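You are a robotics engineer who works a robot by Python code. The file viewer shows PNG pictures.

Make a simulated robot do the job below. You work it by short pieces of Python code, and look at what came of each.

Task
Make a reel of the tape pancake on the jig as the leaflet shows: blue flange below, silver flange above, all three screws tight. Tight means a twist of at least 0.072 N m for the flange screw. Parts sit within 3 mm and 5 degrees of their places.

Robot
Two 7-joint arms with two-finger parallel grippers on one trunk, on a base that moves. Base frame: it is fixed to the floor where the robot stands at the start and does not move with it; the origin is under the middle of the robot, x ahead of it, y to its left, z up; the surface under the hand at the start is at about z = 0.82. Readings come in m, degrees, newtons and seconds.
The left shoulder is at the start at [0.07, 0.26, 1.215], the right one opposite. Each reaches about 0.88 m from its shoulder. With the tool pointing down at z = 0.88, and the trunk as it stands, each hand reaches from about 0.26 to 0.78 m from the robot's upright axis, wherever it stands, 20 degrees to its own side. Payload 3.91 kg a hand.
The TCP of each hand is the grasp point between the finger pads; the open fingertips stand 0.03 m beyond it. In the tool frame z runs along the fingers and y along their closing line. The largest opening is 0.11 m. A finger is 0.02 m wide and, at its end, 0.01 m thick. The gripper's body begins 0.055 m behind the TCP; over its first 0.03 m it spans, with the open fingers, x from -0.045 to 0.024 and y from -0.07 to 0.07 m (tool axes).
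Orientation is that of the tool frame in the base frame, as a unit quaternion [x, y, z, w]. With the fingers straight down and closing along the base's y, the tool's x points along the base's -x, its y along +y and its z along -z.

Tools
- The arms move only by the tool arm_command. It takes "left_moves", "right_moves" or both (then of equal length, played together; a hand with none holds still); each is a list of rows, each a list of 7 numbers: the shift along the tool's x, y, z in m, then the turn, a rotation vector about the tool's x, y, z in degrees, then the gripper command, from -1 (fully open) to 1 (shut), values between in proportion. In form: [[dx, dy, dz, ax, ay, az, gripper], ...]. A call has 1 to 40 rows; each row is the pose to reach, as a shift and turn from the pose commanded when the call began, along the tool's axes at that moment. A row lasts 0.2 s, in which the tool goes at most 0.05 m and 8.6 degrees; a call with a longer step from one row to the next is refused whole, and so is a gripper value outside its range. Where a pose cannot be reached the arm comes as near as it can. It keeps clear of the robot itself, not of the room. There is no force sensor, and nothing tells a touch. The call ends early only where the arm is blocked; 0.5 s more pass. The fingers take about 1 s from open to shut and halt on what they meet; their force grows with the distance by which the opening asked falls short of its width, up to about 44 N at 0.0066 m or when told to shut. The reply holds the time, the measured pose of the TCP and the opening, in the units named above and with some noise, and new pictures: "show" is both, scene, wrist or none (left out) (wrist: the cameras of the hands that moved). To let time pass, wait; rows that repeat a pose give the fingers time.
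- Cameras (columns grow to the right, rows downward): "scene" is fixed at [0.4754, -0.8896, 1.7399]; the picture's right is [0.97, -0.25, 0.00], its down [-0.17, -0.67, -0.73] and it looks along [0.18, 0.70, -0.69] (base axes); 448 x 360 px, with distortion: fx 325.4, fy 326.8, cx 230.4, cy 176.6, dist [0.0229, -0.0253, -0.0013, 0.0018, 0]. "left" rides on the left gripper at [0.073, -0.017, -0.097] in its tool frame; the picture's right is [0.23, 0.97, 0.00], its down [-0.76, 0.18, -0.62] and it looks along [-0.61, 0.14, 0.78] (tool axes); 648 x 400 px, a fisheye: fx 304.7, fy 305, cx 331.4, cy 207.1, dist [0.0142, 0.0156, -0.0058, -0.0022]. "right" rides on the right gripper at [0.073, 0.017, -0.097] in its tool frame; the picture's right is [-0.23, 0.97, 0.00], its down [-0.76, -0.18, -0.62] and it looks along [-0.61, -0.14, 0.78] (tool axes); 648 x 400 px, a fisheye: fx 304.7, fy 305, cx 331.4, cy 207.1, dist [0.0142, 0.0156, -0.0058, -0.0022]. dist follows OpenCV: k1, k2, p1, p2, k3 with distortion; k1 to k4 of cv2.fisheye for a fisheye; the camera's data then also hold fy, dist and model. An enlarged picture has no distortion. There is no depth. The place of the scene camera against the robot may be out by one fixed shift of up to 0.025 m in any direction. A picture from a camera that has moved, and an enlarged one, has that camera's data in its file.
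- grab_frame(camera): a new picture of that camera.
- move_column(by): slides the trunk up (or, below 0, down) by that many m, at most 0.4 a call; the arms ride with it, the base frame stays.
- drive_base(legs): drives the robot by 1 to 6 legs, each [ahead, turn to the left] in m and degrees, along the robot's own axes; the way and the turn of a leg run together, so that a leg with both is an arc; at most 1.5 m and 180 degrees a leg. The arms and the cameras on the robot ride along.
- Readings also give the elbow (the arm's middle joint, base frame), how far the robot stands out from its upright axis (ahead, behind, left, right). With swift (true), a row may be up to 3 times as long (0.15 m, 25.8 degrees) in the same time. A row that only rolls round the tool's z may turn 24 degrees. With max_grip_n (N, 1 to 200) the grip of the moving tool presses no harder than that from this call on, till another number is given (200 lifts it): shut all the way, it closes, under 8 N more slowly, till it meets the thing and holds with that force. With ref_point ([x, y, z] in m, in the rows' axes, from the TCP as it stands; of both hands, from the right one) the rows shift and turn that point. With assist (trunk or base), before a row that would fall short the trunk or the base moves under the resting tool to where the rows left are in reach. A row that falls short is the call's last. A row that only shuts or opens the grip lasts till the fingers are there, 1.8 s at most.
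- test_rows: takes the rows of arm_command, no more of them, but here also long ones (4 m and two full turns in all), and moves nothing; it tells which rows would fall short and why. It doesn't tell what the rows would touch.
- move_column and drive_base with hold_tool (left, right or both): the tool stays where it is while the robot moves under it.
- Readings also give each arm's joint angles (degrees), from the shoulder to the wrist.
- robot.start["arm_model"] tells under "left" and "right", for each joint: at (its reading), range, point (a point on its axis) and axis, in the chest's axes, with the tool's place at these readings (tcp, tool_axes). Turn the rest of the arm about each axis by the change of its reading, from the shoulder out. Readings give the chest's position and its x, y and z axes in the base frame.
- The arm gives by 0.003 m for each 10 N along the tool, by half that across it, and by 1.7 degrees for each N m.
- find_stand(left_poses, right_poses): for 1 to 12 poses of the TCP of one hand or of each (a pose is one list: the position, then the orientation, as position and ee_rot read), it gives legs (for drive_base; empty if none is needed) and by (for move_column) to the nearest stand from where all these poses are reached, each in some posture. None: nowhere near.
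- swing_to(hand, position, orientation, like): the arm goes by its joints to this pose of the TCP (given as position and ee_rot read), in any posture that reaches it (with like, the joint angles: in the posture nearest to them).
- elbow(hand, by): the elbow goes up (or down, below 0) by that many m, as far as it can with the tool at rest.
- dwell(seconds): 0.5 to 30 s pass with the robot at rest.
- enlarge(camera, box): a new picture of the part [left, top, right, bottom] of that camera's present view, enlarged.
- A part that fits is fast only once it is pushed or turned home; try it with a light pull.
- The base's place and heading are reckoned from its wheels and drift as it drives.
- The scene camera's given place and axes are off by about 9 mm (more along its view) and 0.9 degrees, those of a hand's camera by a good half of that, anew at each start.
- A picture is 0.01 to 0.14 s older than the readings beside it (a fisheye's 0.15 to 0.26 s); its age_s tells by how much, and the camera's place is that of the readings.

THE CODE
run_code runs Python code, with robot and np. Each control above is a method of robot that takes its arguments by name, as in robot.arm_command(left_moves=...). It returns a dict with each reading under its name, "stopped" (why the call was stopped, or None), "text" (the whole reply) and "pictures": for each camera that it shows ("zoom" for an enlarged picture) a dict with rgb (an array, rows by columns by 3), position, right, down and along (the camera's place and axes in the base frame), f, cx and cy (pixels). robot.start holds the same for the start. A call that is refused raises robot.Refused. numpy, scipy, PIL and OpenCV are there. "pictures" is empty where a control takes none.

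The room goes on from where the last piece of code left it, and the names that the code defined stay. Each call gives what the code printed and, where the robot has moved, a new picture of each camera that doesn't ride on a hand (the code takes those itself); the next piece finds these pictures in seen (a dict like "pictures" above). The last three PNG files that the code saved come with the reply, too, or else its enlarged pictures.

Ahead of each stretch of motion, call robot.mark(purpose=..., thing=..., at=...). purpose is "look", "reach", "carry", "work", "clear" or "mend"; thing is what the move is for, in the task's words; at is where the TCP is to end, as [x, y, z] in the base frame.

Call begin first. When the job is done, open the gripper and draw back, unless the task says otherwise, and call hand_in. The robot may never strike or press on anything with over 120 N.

Request:
begin()

```text
The code runs in /workdir/runs/start0.
t: 0.0
left_position: [0.4576, 0.4381, 1.1259]
left_ee_rot: [0.0, 1.0, 0.0, 0.0]
left_opening: 0.1102
left_joint angles: [-27.8, 136.7, 23.9, 109.7, -62.5, 33.0, 139.3]
left_elbow: [0.2246, 0.5102, 1.4507]
right_position: [0.5266, -0.0218, 1.1848]
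right_ee_rot: [0.0, 1.0, 0.0, 0.0]
right_opening: 0.1098
right_joint angles: [142.8, -7.1, -136.8, 86.0, -37.2, 55.5, -172.3]
right_elbow: [0.3156, -0.193, 1.4983]
trunk travel left (down, up): [-0.725, 0.215]
robot x, y, heading: [-0.0033, -0.0011, -0.2]
stands out: [0.574, 0.284, 0.594, 0.323]
chest position: [0.001, 0.0001, 1.2142]
chest axes: [[1.0, 0.0, -0.0002], [0.0, 1.0, -0.0002], [0.0002, 0.0002, 1.0]]
at 0 s; pictures: scene
```

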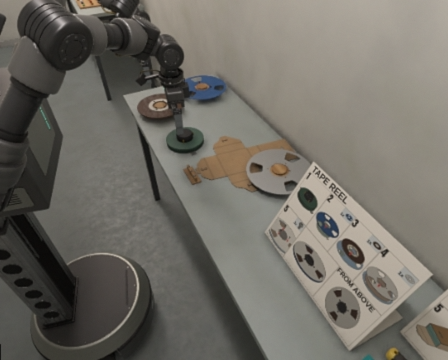

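```python
from PIL import Image
import json
print({k:(v if k not in('pictures',) else None) for k,v in robot.start.items()})
def sv(p,name):
    Image.fromarray(np.asarray(p['rgb']).astype(np.uint8)).save(name)
r=robot.enlarge(camera='scene',box=[255,150,448,360]); sv(r['pictures']['zoom'],'a.png'); print(r['text'])
r=robot.enlarge(camera='scene',box=[120,60,320,210]); sv(r['pictures']['zoom'],'b.png')
print(r['pictures']['zoom']['rgb'].shape)
```

```text
{'stopped': None, 'text': 't: 0.0\nleft_position: [0.4576, 0.4381, 1.1259]\nleft_ee_rot: [0.0, 1.0, 0.0, 0.0]\nleft_opening: 0.1102\nleft_joint angles: [-27.8, 136.7, 23.9, 109.7, -62.5, 33.0, 139.3]\nleft_elbow: [0.2246, 0.5102, 1.4507]\nright_position: [0.5266, -0.0218, 1.1848]\nright_ee_rot: [0.0, 1.0, 0.0, 0.0]\nright_opening: 0.1098\nright_joint angles: [142.8, -7.1, -136.8, 86.0, -37.2, 55.5, -172.3]\nright_elbow: [0.3156, -0.193, 1.4983]\ntrunk travel left (down, up): [-0.725, 0.215]\nrobot x, y, heading: [-0.0033, -0.0011, -0.2]\nstands out: [0.574, 0.284, 0.594, 0.323]\nchest position: [0.001, 0.0001, 1.2142]\nchest axes: [[1.0, 0.0, -0.0002], [0.0, 1.0, -0.0002], [0.0002, 0.0002, 1.0]]', 't': 0.0, 'left_position': [0.4576, 0.4381, 1.1259], 'left_ee_rot': [0.0, 1.0, 0.0, 0.0], 'left_opening': 0.1102, 'left_joint angles': [-27.8, 136.7, 23.9, 109.7, -62.5, 33.0, 139.3], 'left_elbow': [0.2246, 0.5102, 1.4507], 'right_position': [0.5266, -0.0218, 1.1848], 'right_ee_rot': [0.0, 1.0, 0.0, 0.0], 'right_opening': 0.1098, 'right_joint angles': [142.8, -7.1, -136.8, 86.0, -37.2, 55.5, -172.3], 'right_elbow': [0.3156, -0.193, 1.4983], 'trunk travel left (down, up)': [-0.725, 0.215], 'robot x, y, heading': [-0.0033, -0.0011, -0.2], 'stands out': [0.574, 0.284, 0.594, 0.323], 'chest position': [0.001, 0.0001, 1.2142], 'chest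 axes': [[1.0, 0.0, -0.0002], [0.0, 1.0, -0.0002], [0.0002, 0.0002, 1.0]], 'pictures': None, 'arm_model': {'left': {'at': [-27.78, 136.68, 23.87, 109.68, -62.54, 33.04, 139.3], 'range': [[-66.0, 170.0], [-23.0, 147.0], [-147.0, 147.0], [2.0, 144.0], [-84.0, 84.0], [-115.0, 115.0], [-172.0, 172.0]], 'point': [[0.0698, 0.1875, 0.0001], [0.0698, 0.2599, 0.0001], [0.1083, 0.3378, 0.0732], [0.2272, 0.5103, 0.2382], [0.4254, 0.4094, 0.1654], [0.4575, 0.437, 0.1004], [0.4575, 0.437, 0.0454]], 'axis': [[0.0, -1.0, -0.0002], [0.8848, 0.0001, -0.4659], [-0.3389, -0.686, -0.6439], [0.0658, 0.6654, -0.7436], [-0.6352, -0.5467, -0.5455], [-0.6524, 0.7578, 0.0002], [-0.0002, -0.0004, 1.0]], 'slides': [False, False, False, False, False, False, False], 'tcp': [0.4575, 0.437, -0.0896], 'tool_axes': [[-1.0, -0.0005, -0.0002], [-0.0005, 1.0, 0.0004], [0.0002, 0.0004, -1.0]]}, 'right': {'at': [142.83, -7.09, -136.8, 85.98, -37.17, 55.52, -172.35], 'range': [[-66.0, 170.0], [-23.0, 147.0], [-147.0, 147.0], [2.0, 144.0], [-84.0, 84.0], [-115.0, 115.0], [-172.0, 172.0]], 'point': [[0.0698, -0.188, 0.0], [0.0698, -0.2604, 0.0], [0.1379, -0.2464, 0.0898], [0.3131, -0.1927, 0.2836], [0.4629, -0.0311, 0.2045], [0.5263, -0.0226, 0.1606], [0.5263, -0.0225, 0.1056]], 'axis': [[0.0, -1.0, -0.0002], [0.7969, 0.0001, -0.6041], [0.5995, 0.1232, 0.7909], [-0.5999, 0.7233, 0.3421], [0.5608, 0.0752, 0.8245], [-0.1332, 0.9911, 0.0002], [0.0002, 0.0002, -1.0]], 'slides': [False, False, False, False, False, False, False], 'tcp': [0.5263, -0.0225, -0.0294], 'tool_axes': [[-1.0, -0.0001, -0.0002], [-0.0001, 1.0, 0.0002], [0.0002, 0.0002, -1.0]]}}}
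1.72 times; it has an f, cx and cy of its own
(358, 448, 3)
at 0 s; pictures: a.png, b.png
```

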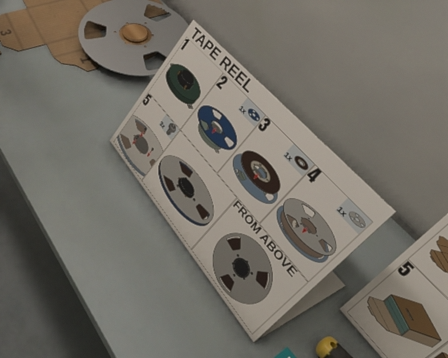

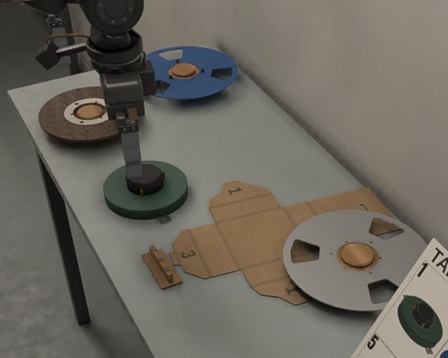

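```python
def zoom(cam,box,name=None,scale=2):
    r=robot.enlarge(camera=cam,box=box); p=r['pictures']['zoom']
    im=Image.fromarray(np.asarray(p['rgb']).astype(np.uint8))
    if name: im.resize((im.width*scale,im.height*scale),Image.LANCZOS).save(name)
    return p
def grab(cam,name=None,scale=1):
    r=robot.grab_frame(camera=cam); p=r['pictures'][cam]
    im=Image.fromarray(np.asarray(p['rgb']).astype(np.uint8))
    if name: im.resize((im.width*scale,im.height*scale),Image.LANCZOS).save(name)
    return p
p=grab('left','a.png',2); print({k:v for k,v in p.items() if k!='rgb'})
p=grab('right','b.png',2); print({k:v for k,v in p.items() if k!='rgb'})
p=zoom('scene',[290,175,365,235],'c.png'); print({k:v for k,v in p.items() if k!='rgb'})
```

```text
{'position': array([0.3847, 0.4201, 1.2223]), 'right': array([-2.274e-01,  9.738e-01, -6.000e-04]), 'down': array([0.7625, 0.1784, 0.6219]), 'along': array([ 0.6057,  0.141 , -0.7832]), 'f': 304.7, 'cx': 331.4, 'cy': 207.1, 'fy': 305.0, 'dist': array([ 0.0142,  0.0156, -0.0058, -0.0022]), 'model': 'fisheye', 'age_s': 0.171}
{'position': array([ 0.4543, -0.0049,  1.2826]), 'right': array([ 2.267e-01,  9.740e-01, -6.000e-04]), 'down': array([ 0.7615, -0.1767,  0.6237]), 'along': array([ 0.6072, -0.1418, -0.7817]), 'f': 304.7, 'cx': 331.4, 'cy': 207.1, 'fy': 305.0, 'dist': array([ 0.0142,  0.0156, -0.0058, -0.0022]), 'model': 'fisheye', 'age_s': 0.224}
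{'position': array([ 0.4754, -0.8896,  1.7399]), 'right': array([ 0.9682, -0.2502,  0.    ]), 'down': array([-0.1722, -0.6664, -0.7254]), 'along': array([ 0.1815,  0.7023, -0.6883]), 'f': 1954.3, 'cx': -356.6, 'cy': 9.3, 'age_s': 0.021}
at 0 s; pictures: a.png, b.png, c.png
```

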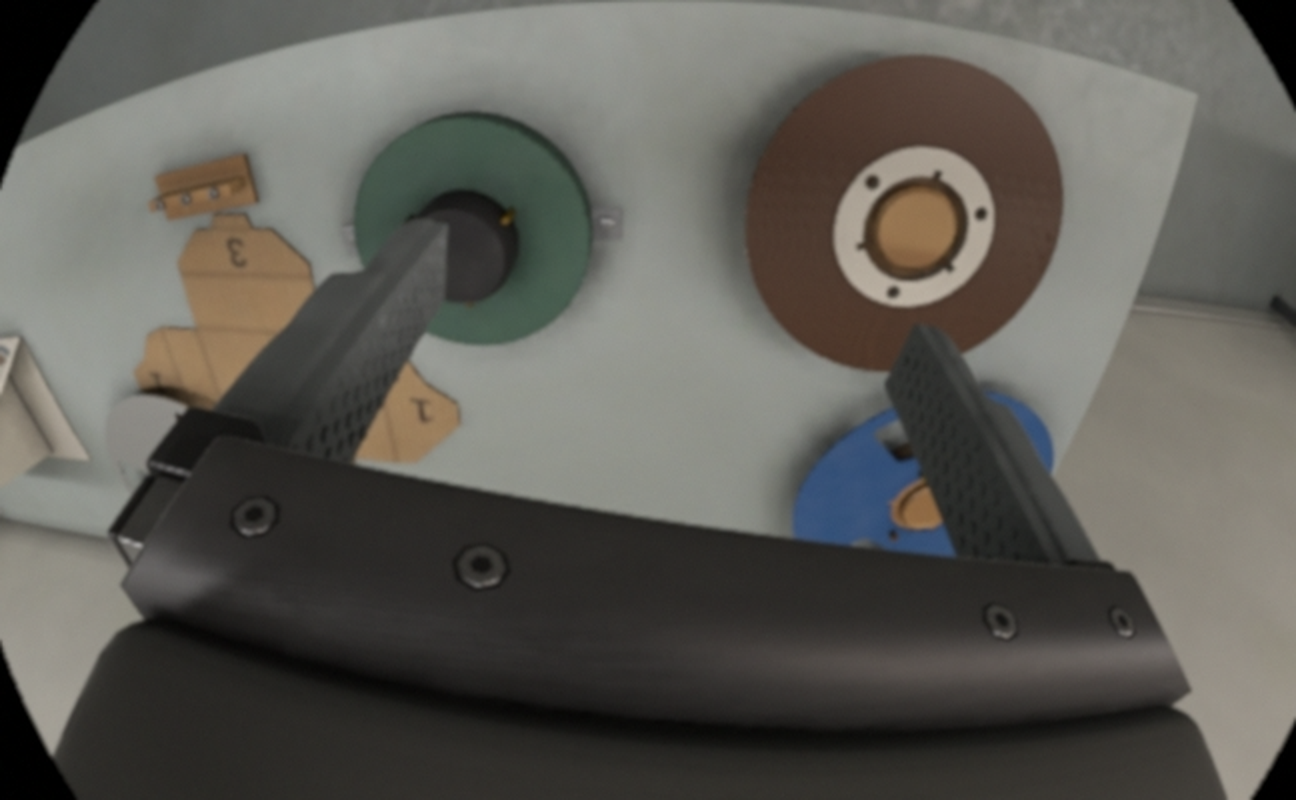

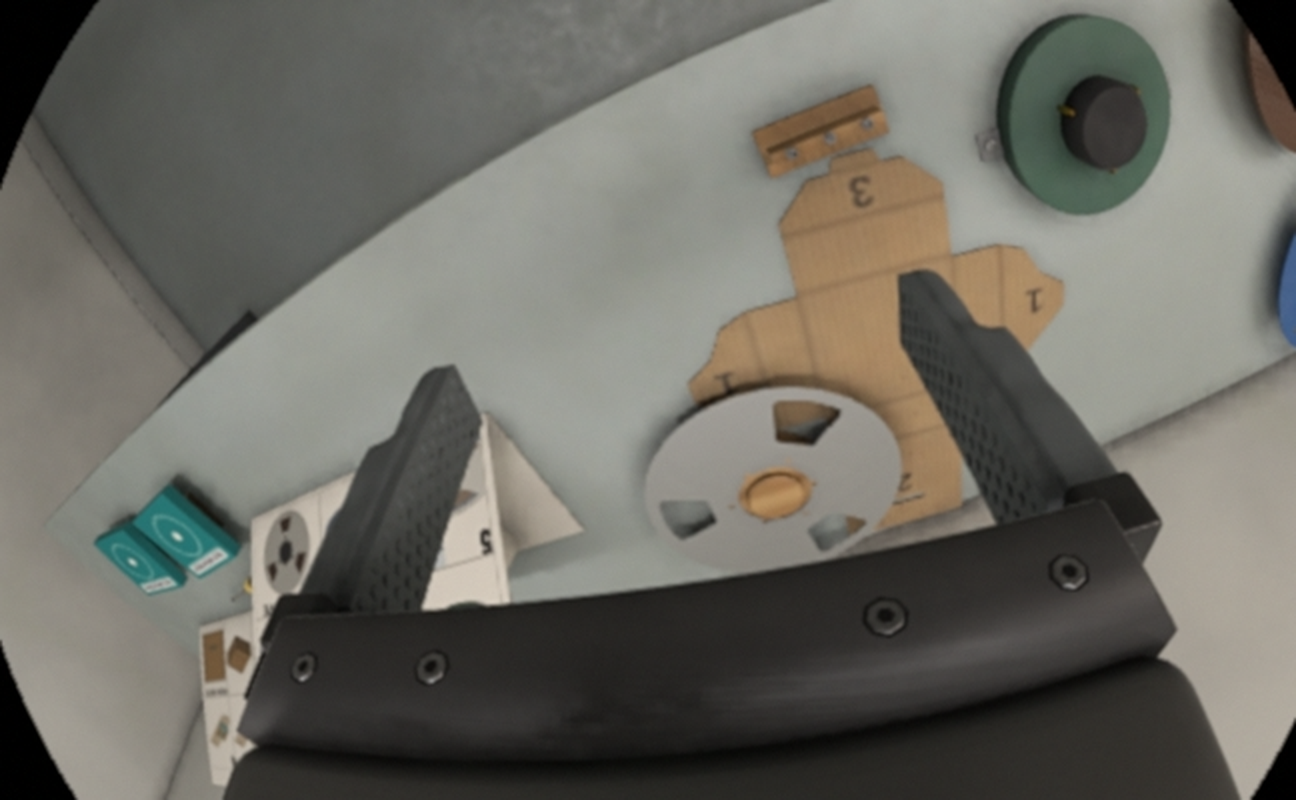

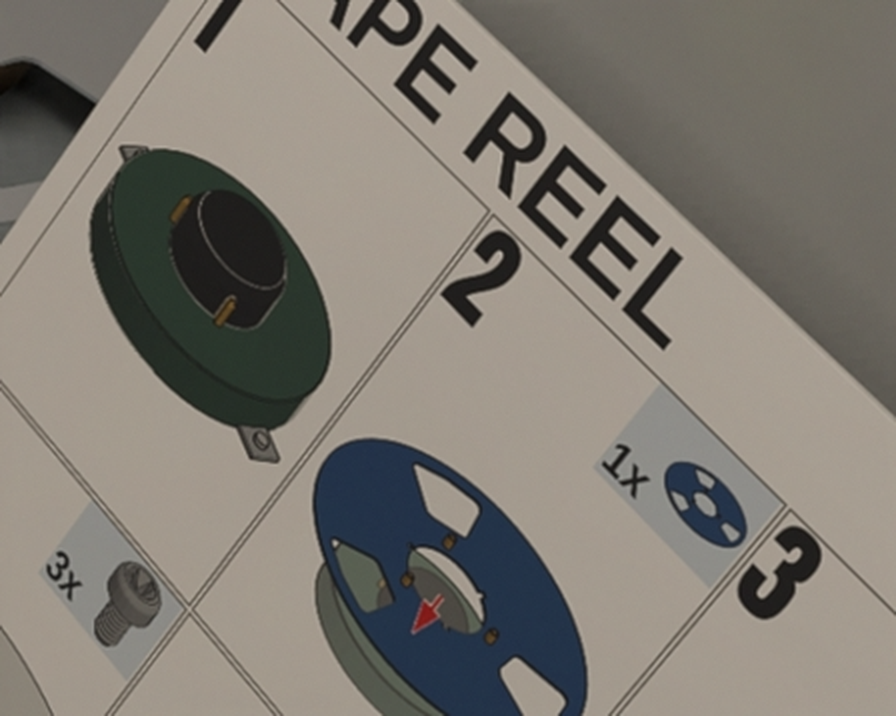

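```python
p=zoom('scene',[305,200,380,260],'a.png')
p=zoom('scene',[330,225,420,305],'b.png')
p=zoom('scene',[260,195,335,285],'c.png')
```

```text
at 0 s; pictures: a.png, b.png, c.png
```

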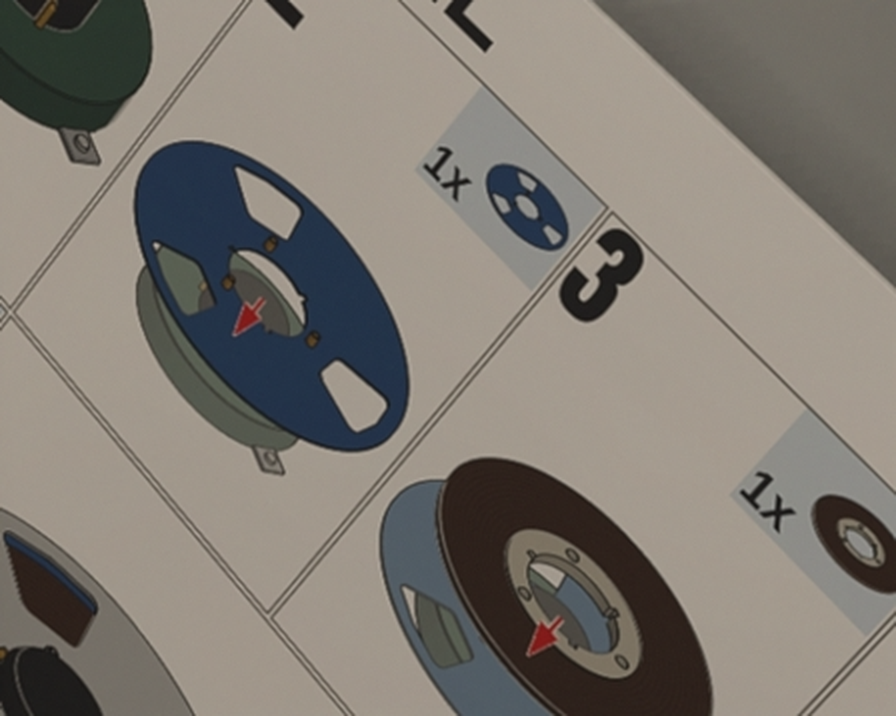

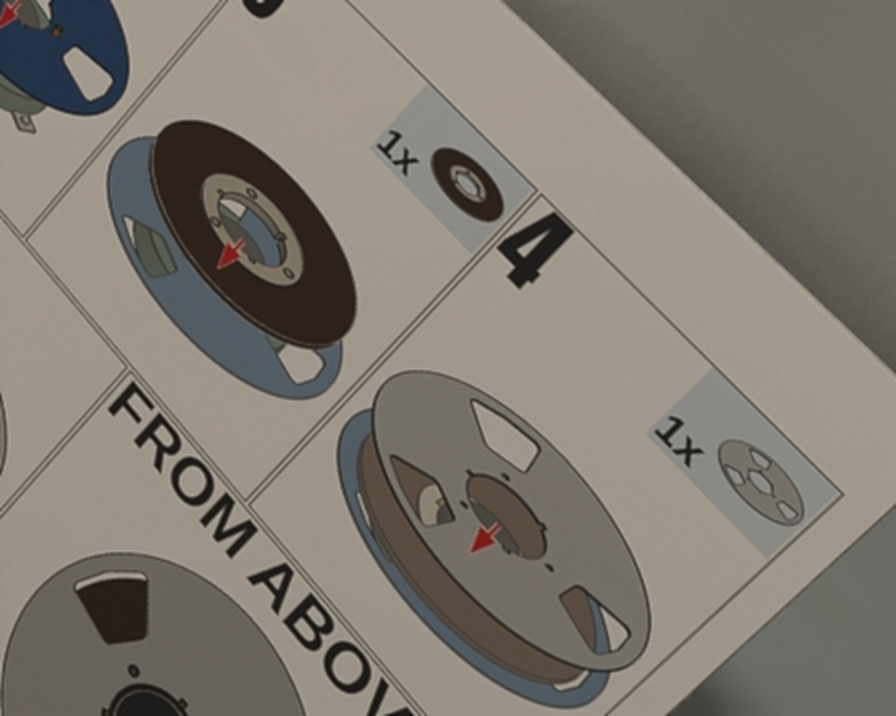

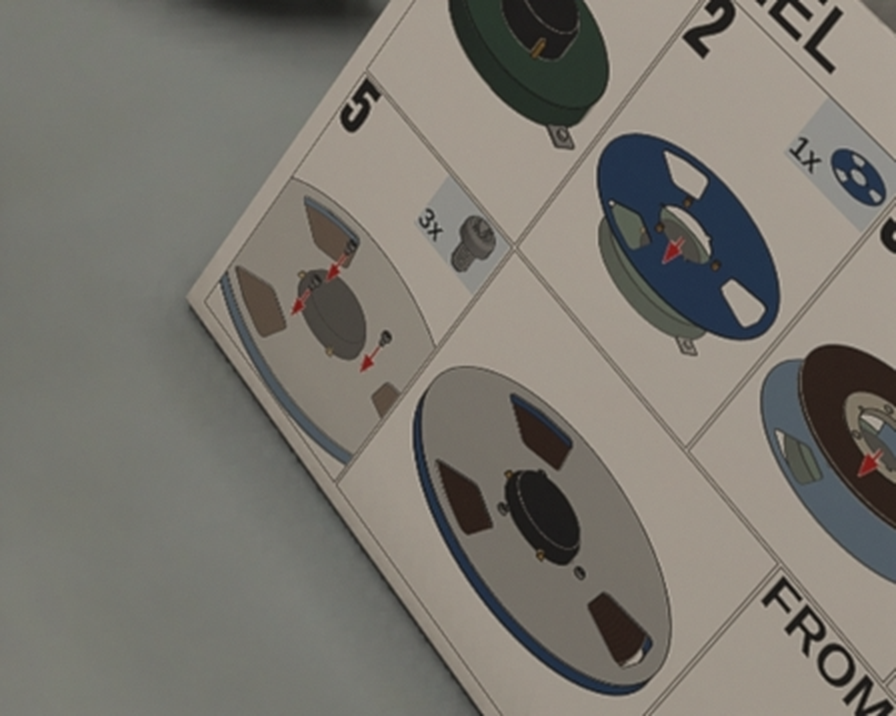

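```python
p=zoom('scene',[345,285,448,360],'a.png')
p=zoom('scene',[165,120,240,190],'b.png')
p=zoom('scene',[305,270,380,345],'c.png')
```

```text
at 0 s; pictures: a.png, b.png, c.png
```

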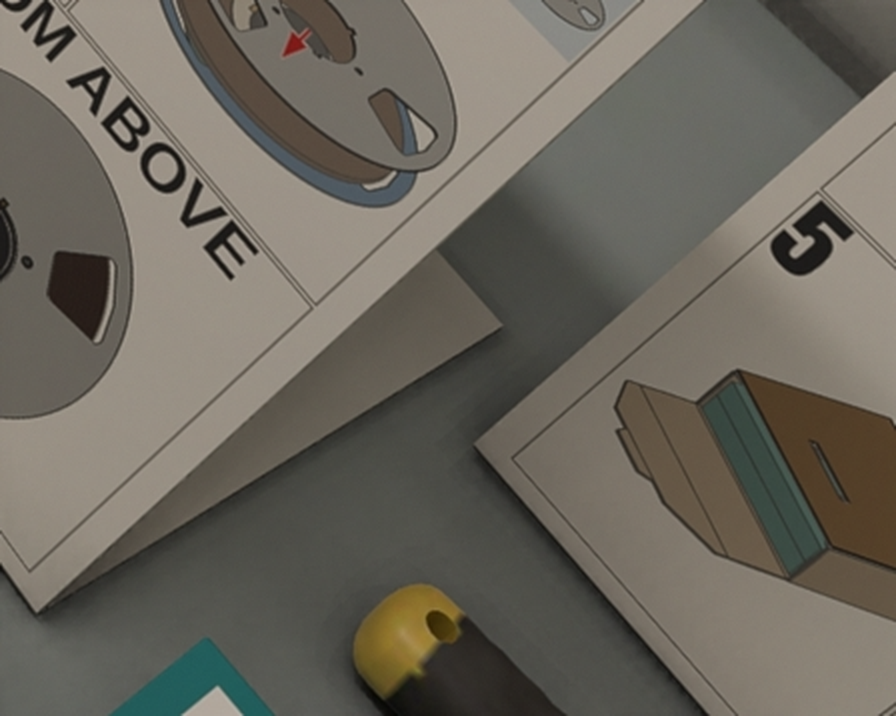

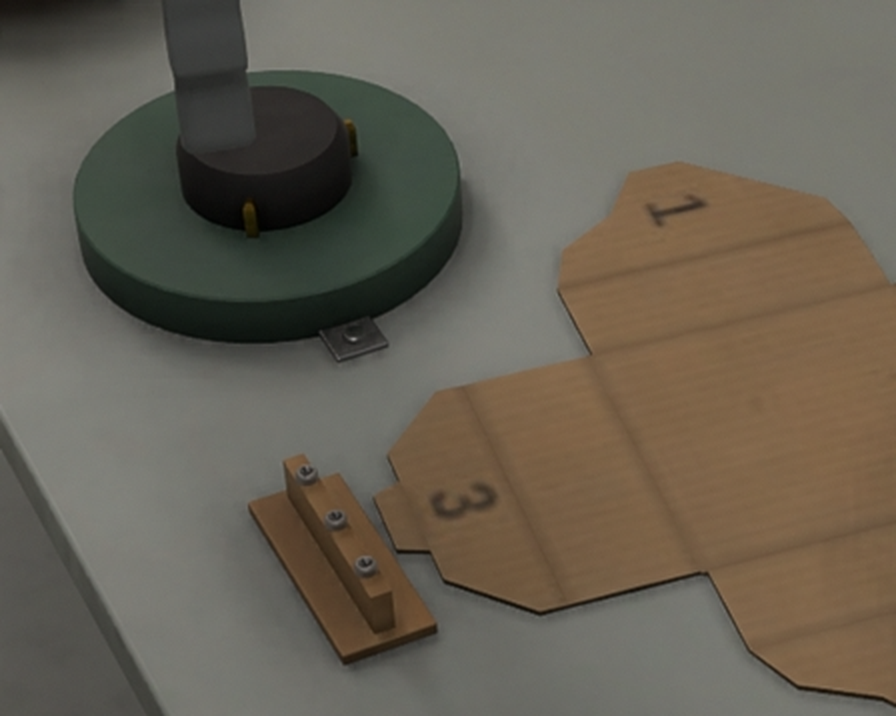

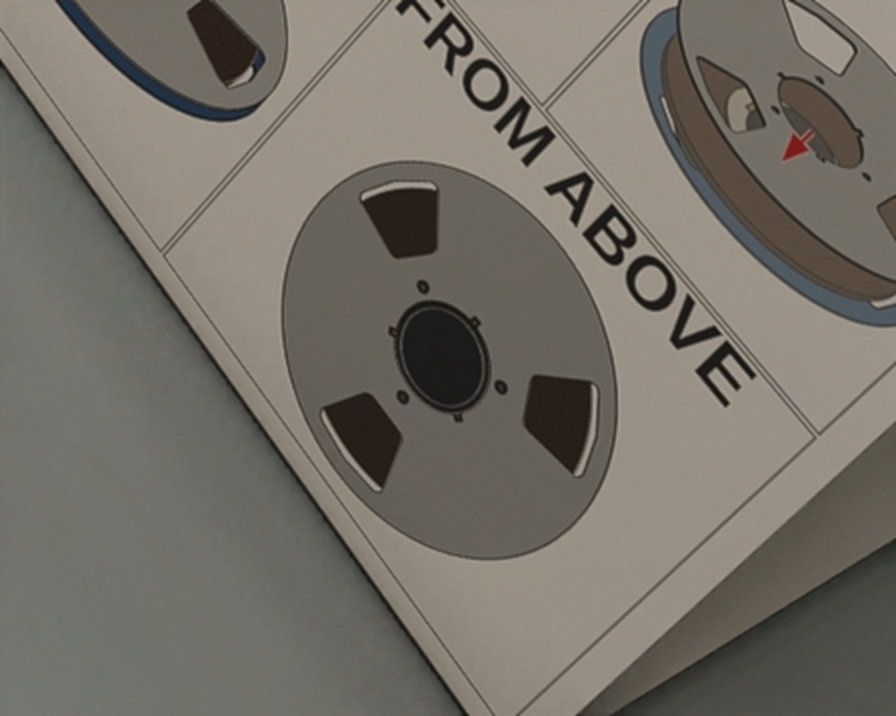

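```python
p=zoom('right',[360,25,468,100],'a.png')
p=zoom('right',[30,220,170,340],'b.png')
p=zoom('left',[55,60,163,127],'c.png')
```

```text
at 0 s; pictures: a.png, b.png, c.png
```

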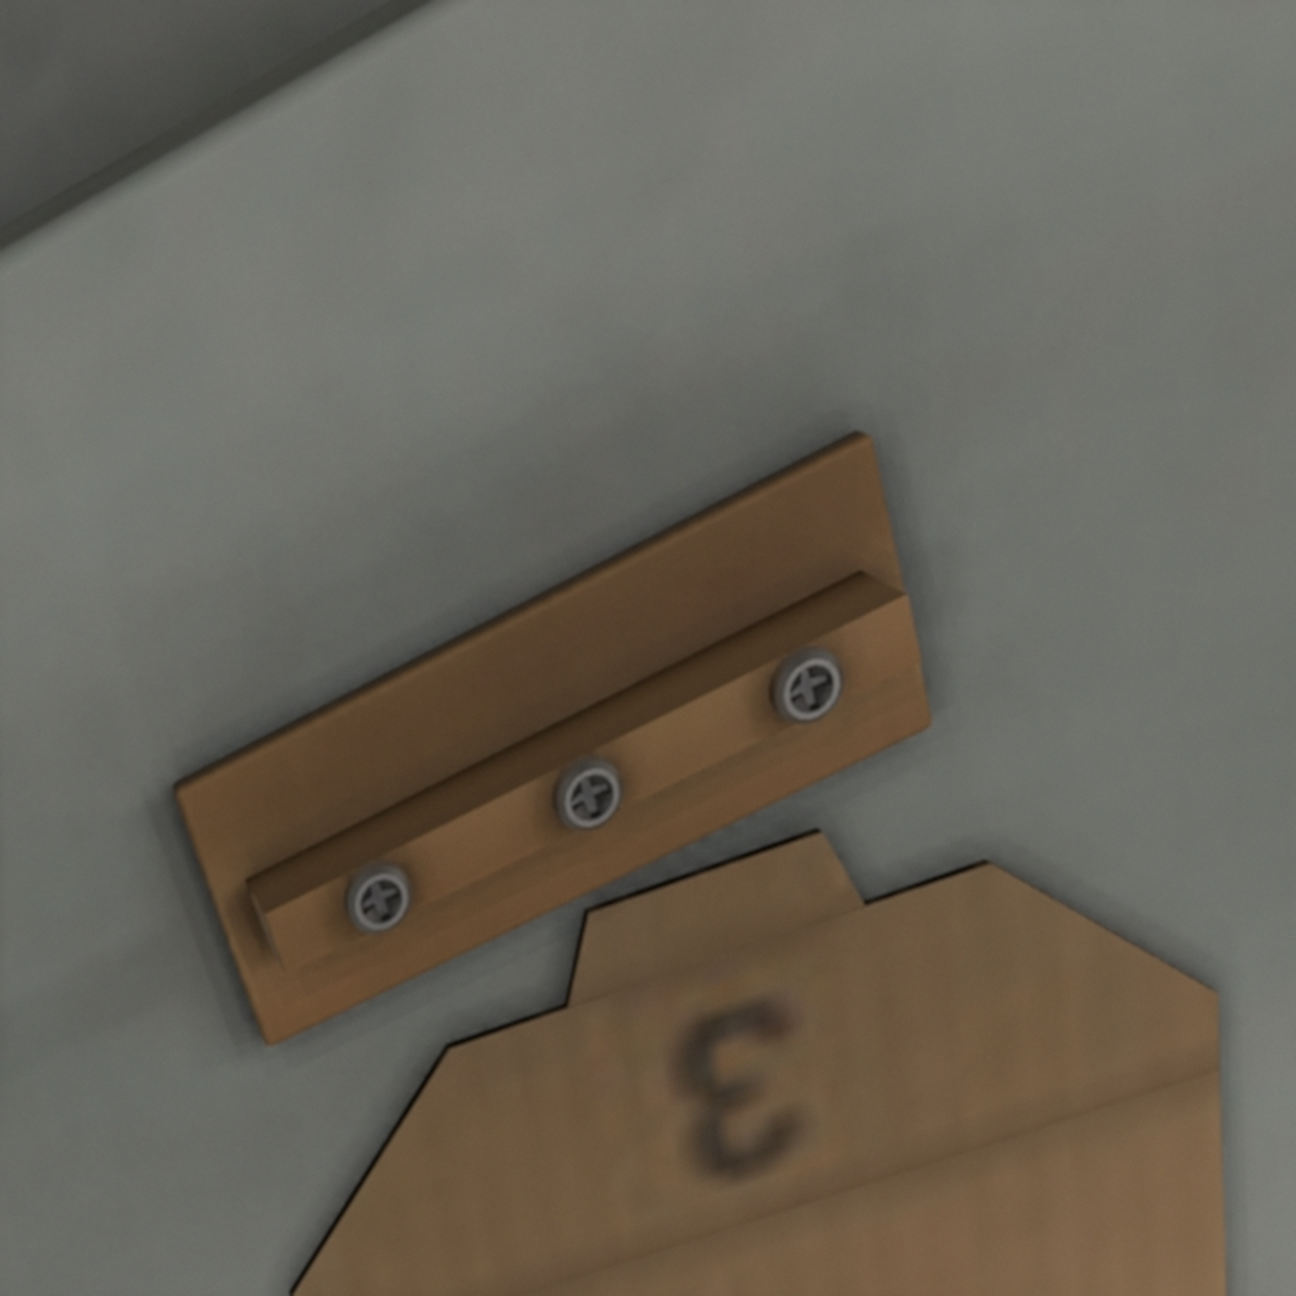

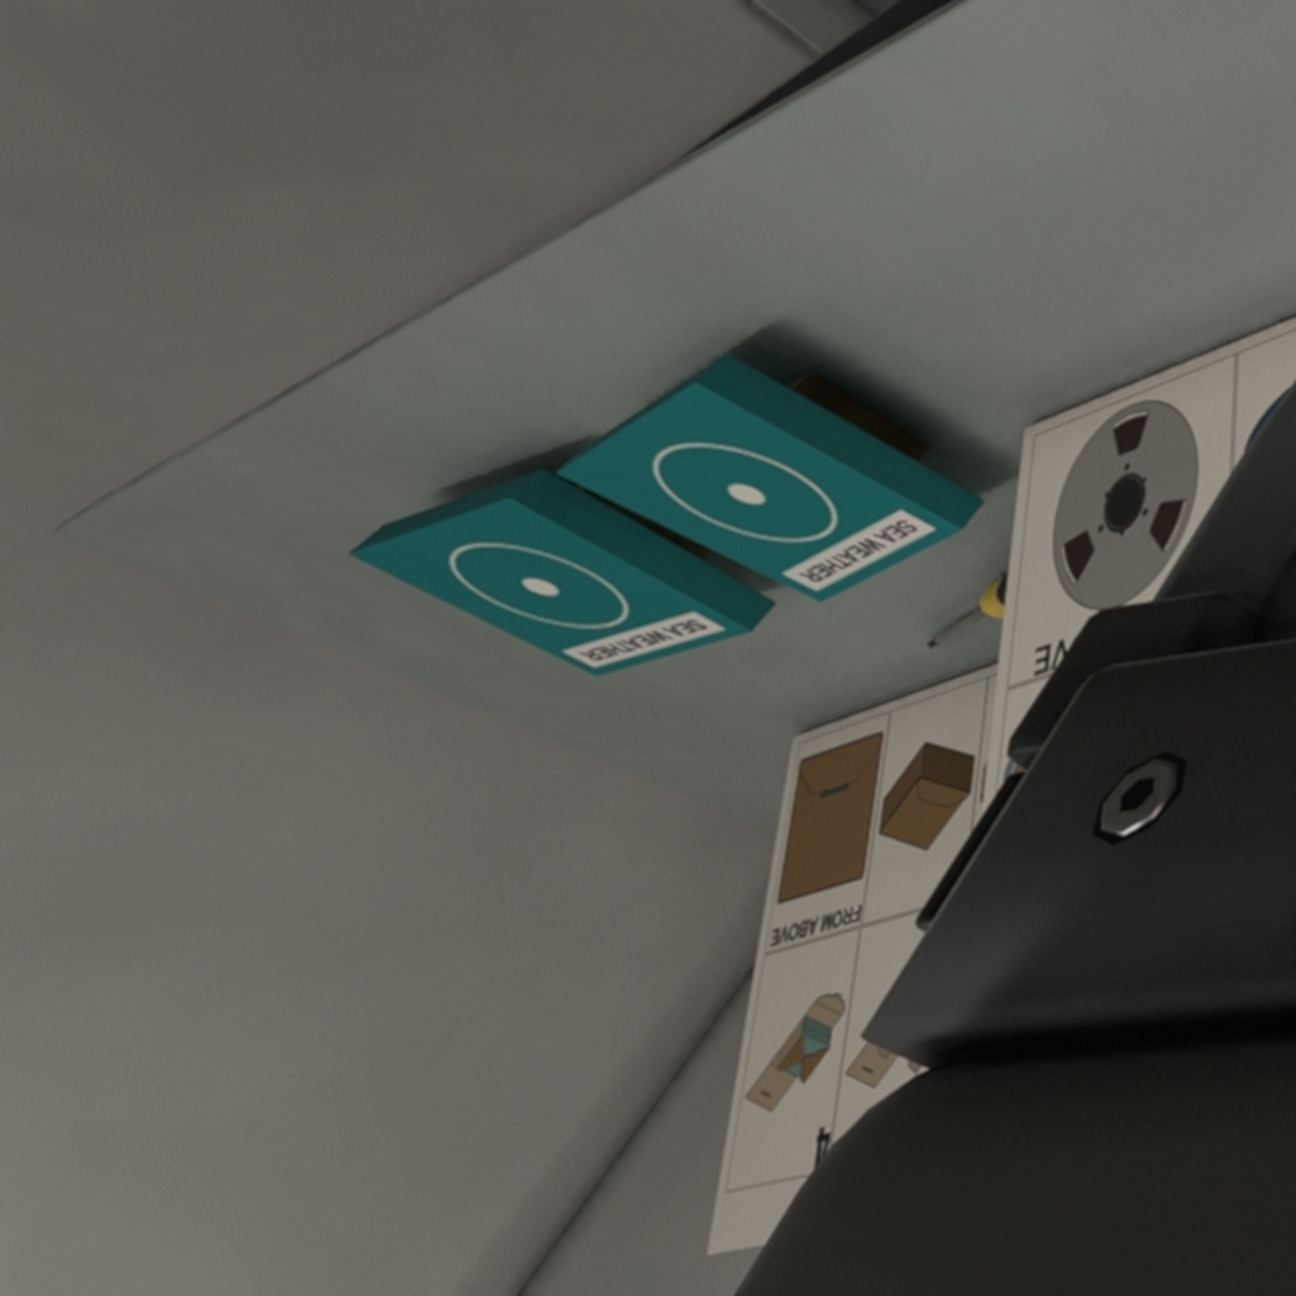

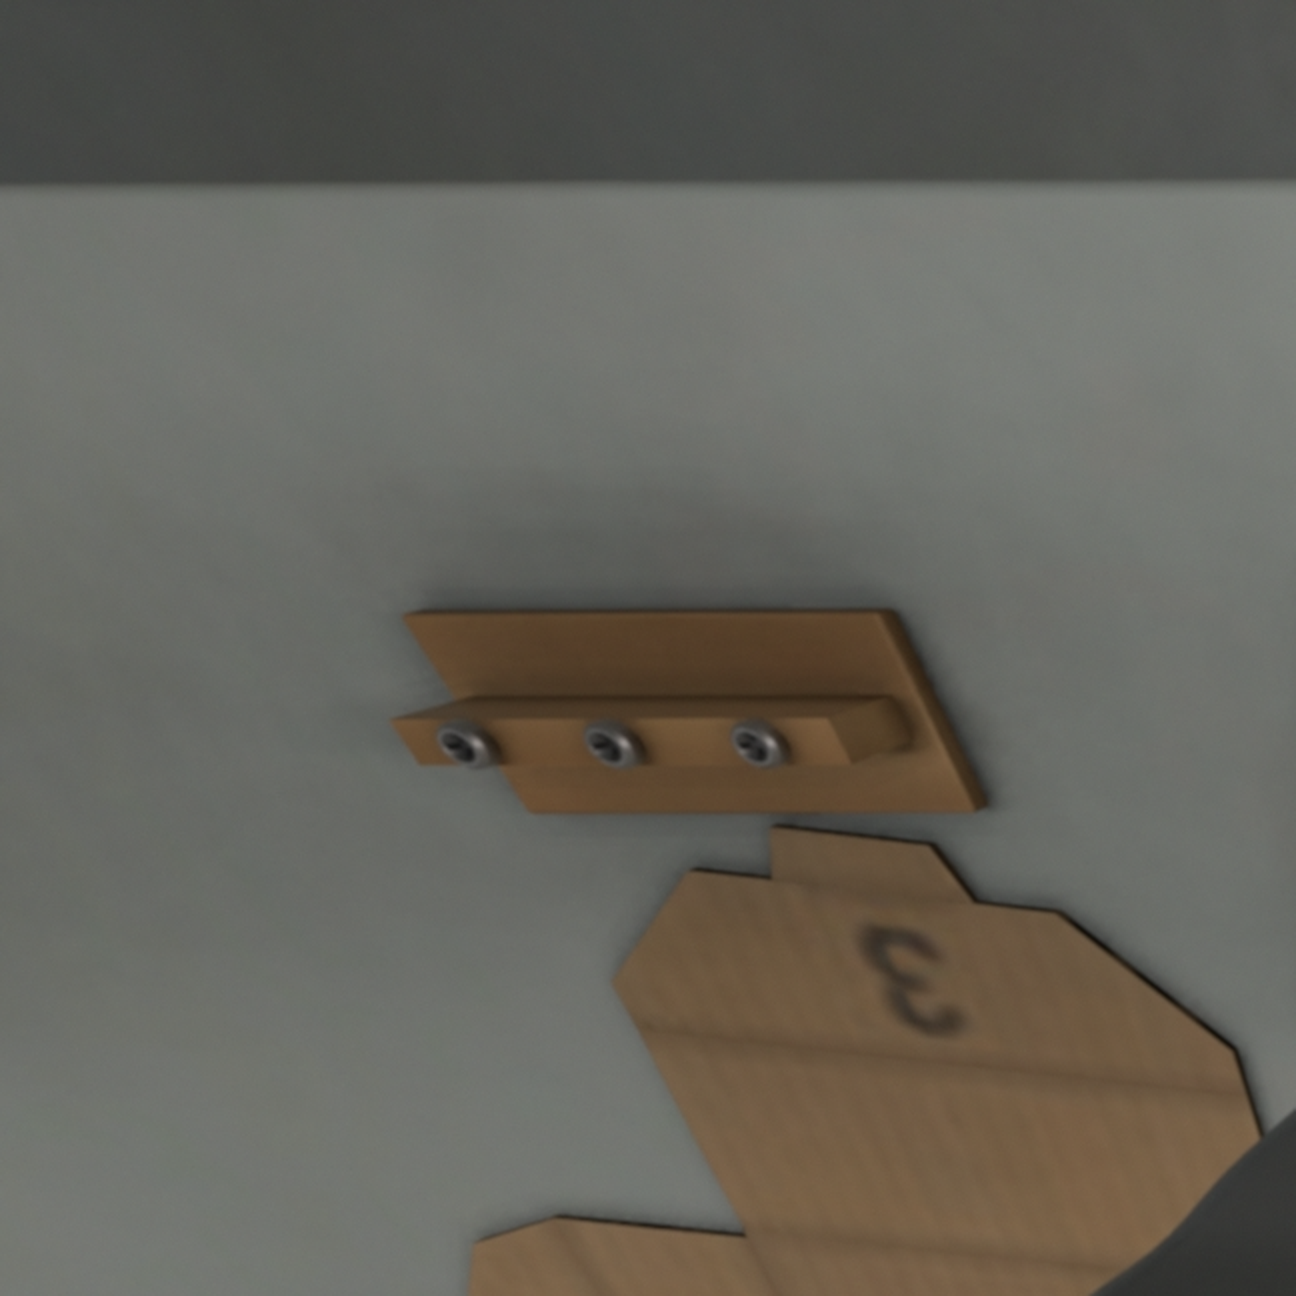

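```python
Z={}
Z['Ljig']=zoom('left',[165,45,315,185],'a.png')
Z['Lpan']=zoom('left',[365,20,540,195],'b.png')
Z['Lblue']=zoom('left',[385,180,540,290],'c.png')
for k in Z: print(k,{a:v for a,v in Z[k].items() if a!='rgb'})
```

```text
Ljig {'position': array([0.3847, 0.4201, 1.2223]), 'right': array([-2.274e-01,  9.738e-01, -6.000e-04]), 'down': array([0.7625, 0.1784, 0.6219]), 'along': array([ 0.6057,  0.141 , -0.7832]), 'f': 1048.7, 'cx': 704.5, 'cy': 704.7, 'age_s': 0.171}
Lpan {'position': array([0.3847, 0.4201, 1.2223]), 'right': array([-2.274e-01,  9.738e-01, -6.000e-04]), 'down': array([0.7625, 0.1784, 0.6219]), 'along': array([ 0.6057,  0.141 , -0.7832]), 'f': 777.3, 'cx': -86.3, 'cy': 668.2, 'age_s': 0.171}
Lblue {'position': array([0.3847, 0.4201, 1.2223]), 'right': array([-2.274e-01,  9.738e-01, -6.000e-04]), 'down': array([0.7625, 0.1784, 0.6219]), 'along': array([ 0.6057,  0.141 , -0.7832]), 'f': 995.5, 'cx': -177.6, 'cy': 212.2, 'age_s': 0.171}
at 0 s; pictures: a.png, b.png, c.png
```

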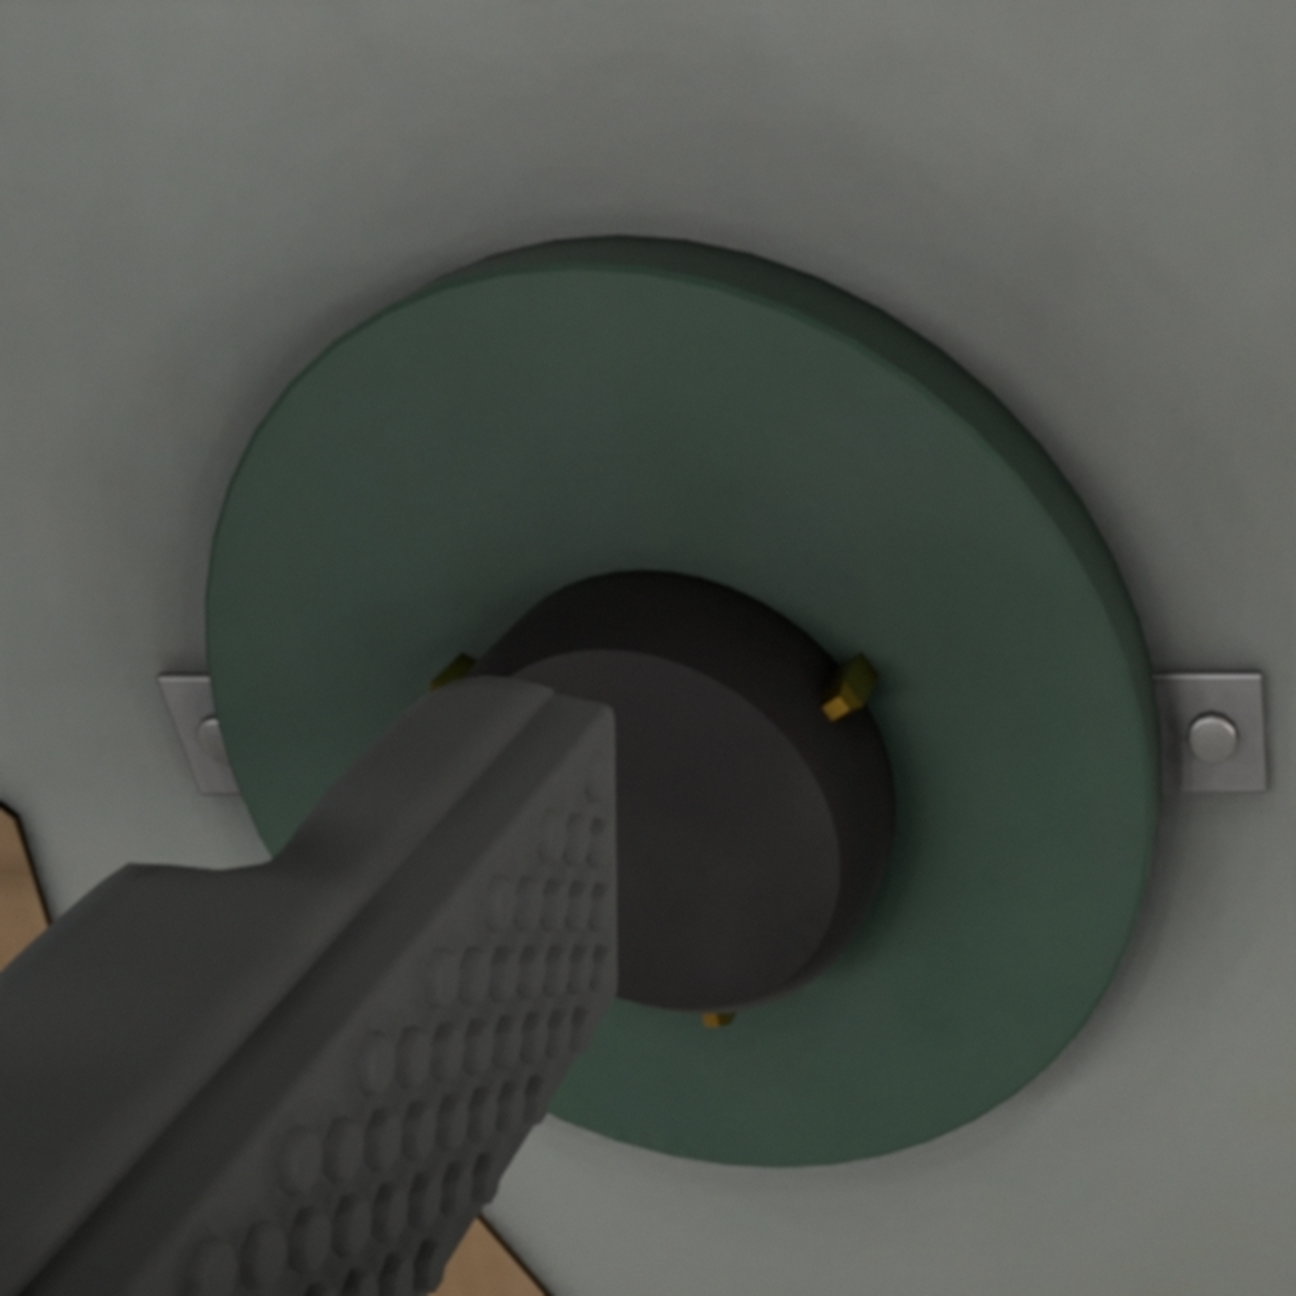

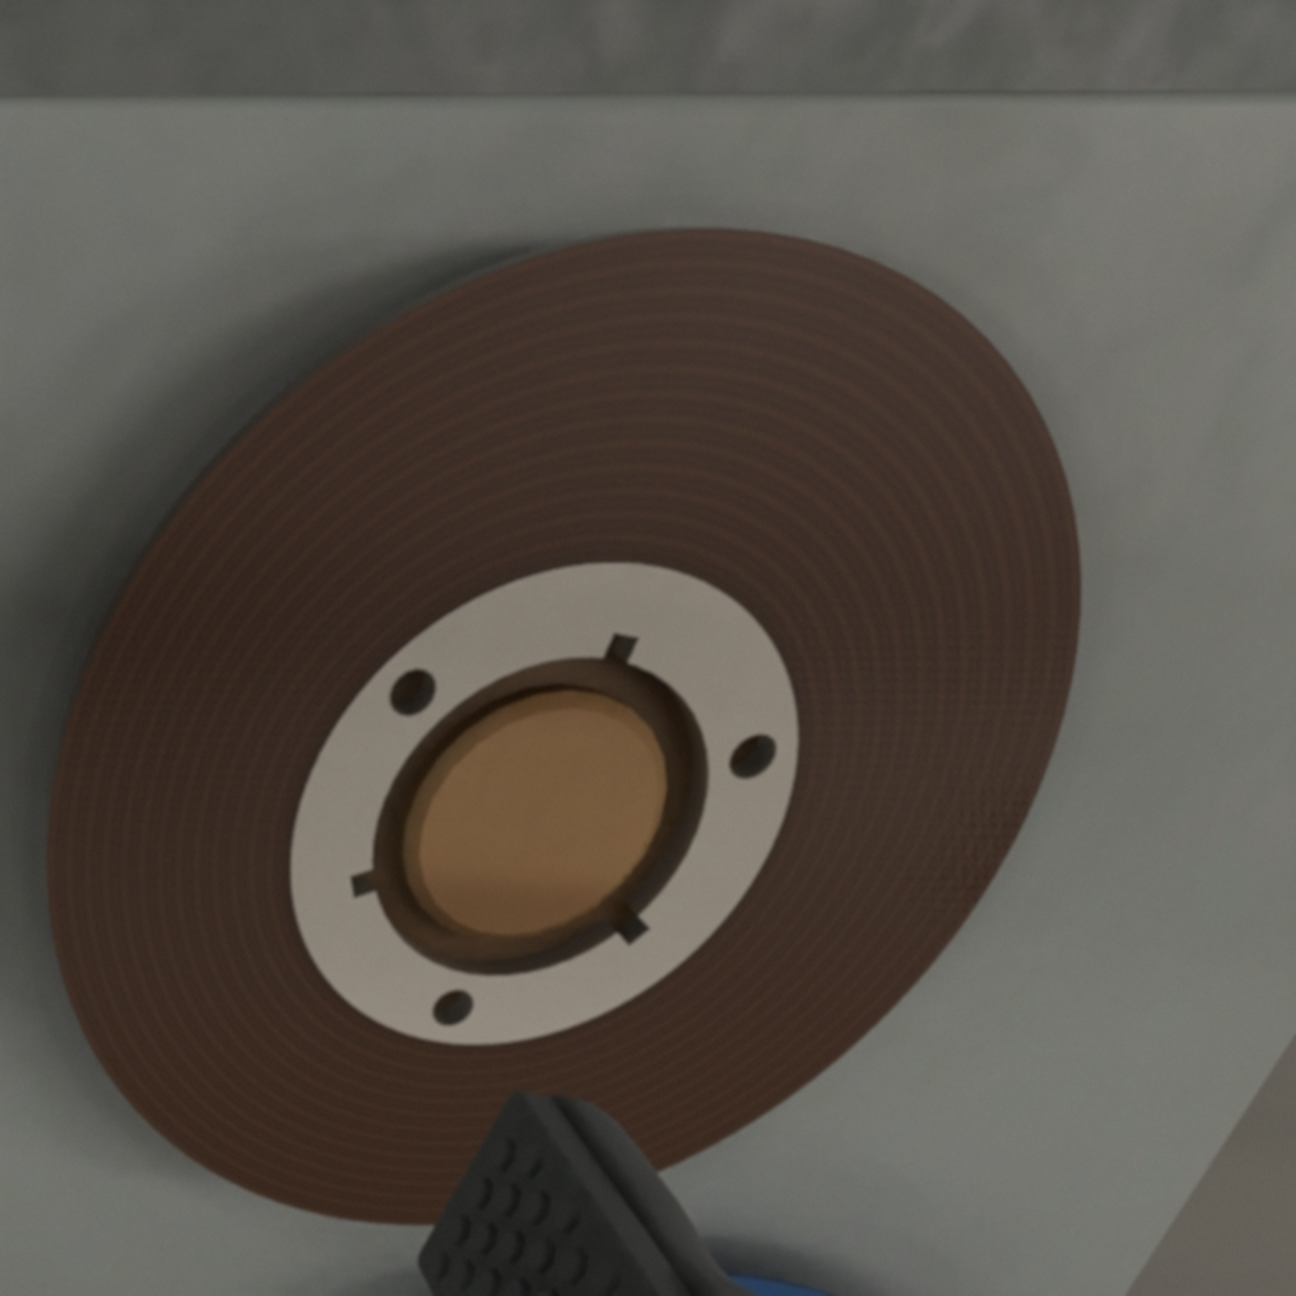

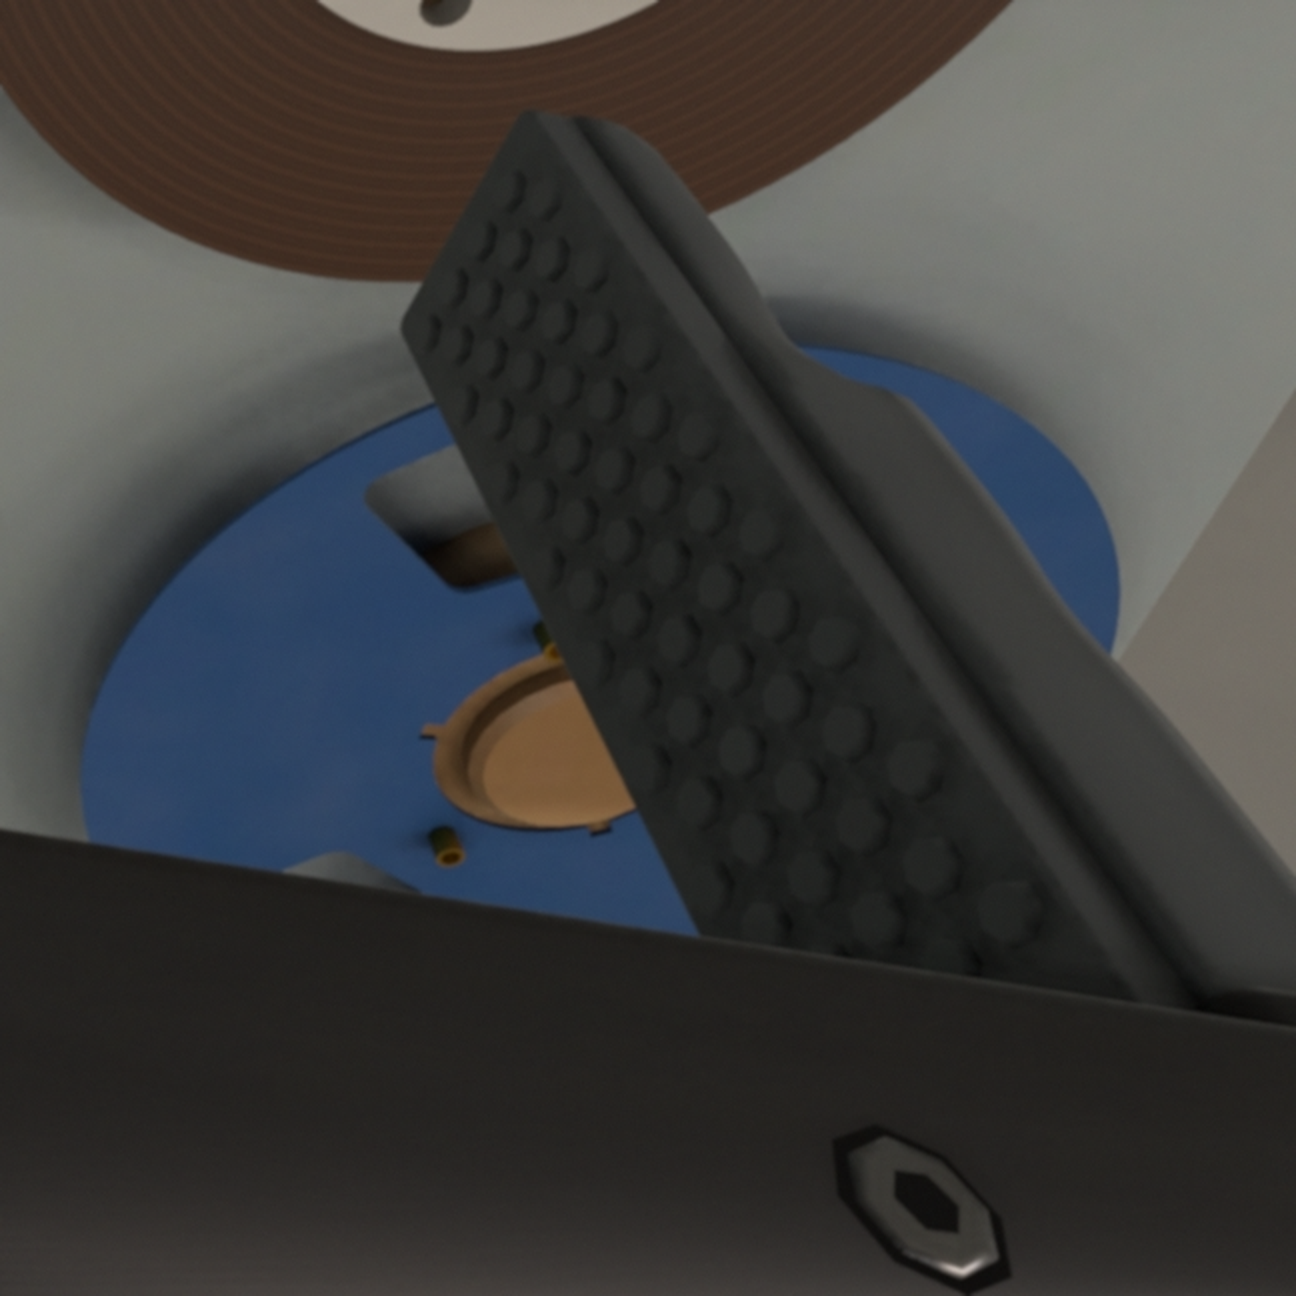

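```python
Z['Rjig']=zoom('right',[480,0,600,115],'a.png')
Z['Rsil']=zoom('right',[315,180,465,300],'b.png')
Z['Sfar']=zoom('scene',[130,60,235,135],'c.png')
for k in Z: print(k,{a:v for a,v in Z[k].items() if a!='rgb'})
```

```text
Ljig {'position': array([0.3847, 0.4201, 1.2223]), 'right': array([-2.274e-01,  9.738e-01, -6.000e-04]), 'down': array([0.7625, 0.1784, 0.6219]), 'along': array([ 0.6057,  0.141 , -0.7832]), 'f': 1048.7, 'cx': 704.5, 'cy': 704.7, 'age_s': 0.171}
Lpan {'position': array([0.3847, 0.4201, 1.2223]), 'right': array([-2.274e-01,  9.738e-01, -6.000e-04]), 'down': array([0.7625, 0.1784, 0.6219]), 'along': array([ 0.6057,  0.141 , -0.7832]), 'f': 777.3, 'cx': -86.3, 'cy': 668.2, 'age_s': 0.171}
Lblue {'position': array([0.3847, 0.4201, 1.2223]), 'right': array([-2.274e-01,  9.738e-01, -6.000e-04]), 'down': array([0.7625, 0.1784, 0.6219]), 'along': array([ 0.6057,  0.141 , -0.7832]), 'f': 995.5, 'cx': -177.6, 'cy': 212.2, 'age_s': 0.171}
Rjig {'position': array([ 0.4543, -0.0049,  1.2826]), 'right': array([ 2.267e-01,  9.740e-01, -6.000e-04]), 'down': array([ 0.7615, -0.1767,  0.6237]), 'along': array([ 0.6072, -0.1418, -0.7817]), 'f': 676.1, 'cx': -368.7, 'cy': 829.4, 'age_s': 0.224}
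Rsil {'position': array([ 0.4543, -0.0049,  1.2826]), 'right': array([ 2.267e-01,  9.740e-01, -6.000e-04]), 'down': array([ 0.7615, -0.1767,  0.6237]), 'along': array([ 0.6072, -0.1418, -0.7817]), 'f': 1204.7, 'cx': 66.6, 'cy': 179.1, 'age_s': 0.224}
Sfar {'position': array([ 0.4754, -0.8896,  1.7399]), 'right': array([ 0.9682, -0.2502,  0.    ]), 'down': array([-0.1722, -0.6664, -0.7254]), 'along': array([ 0.1815,  0.7023, -0.6883]), 'f': 1389.6, 'cx': 428.1, 'cy': 514.1, 'age_s': 0.021}
at 0 s; pictures: a.png, b.png, c.png
```

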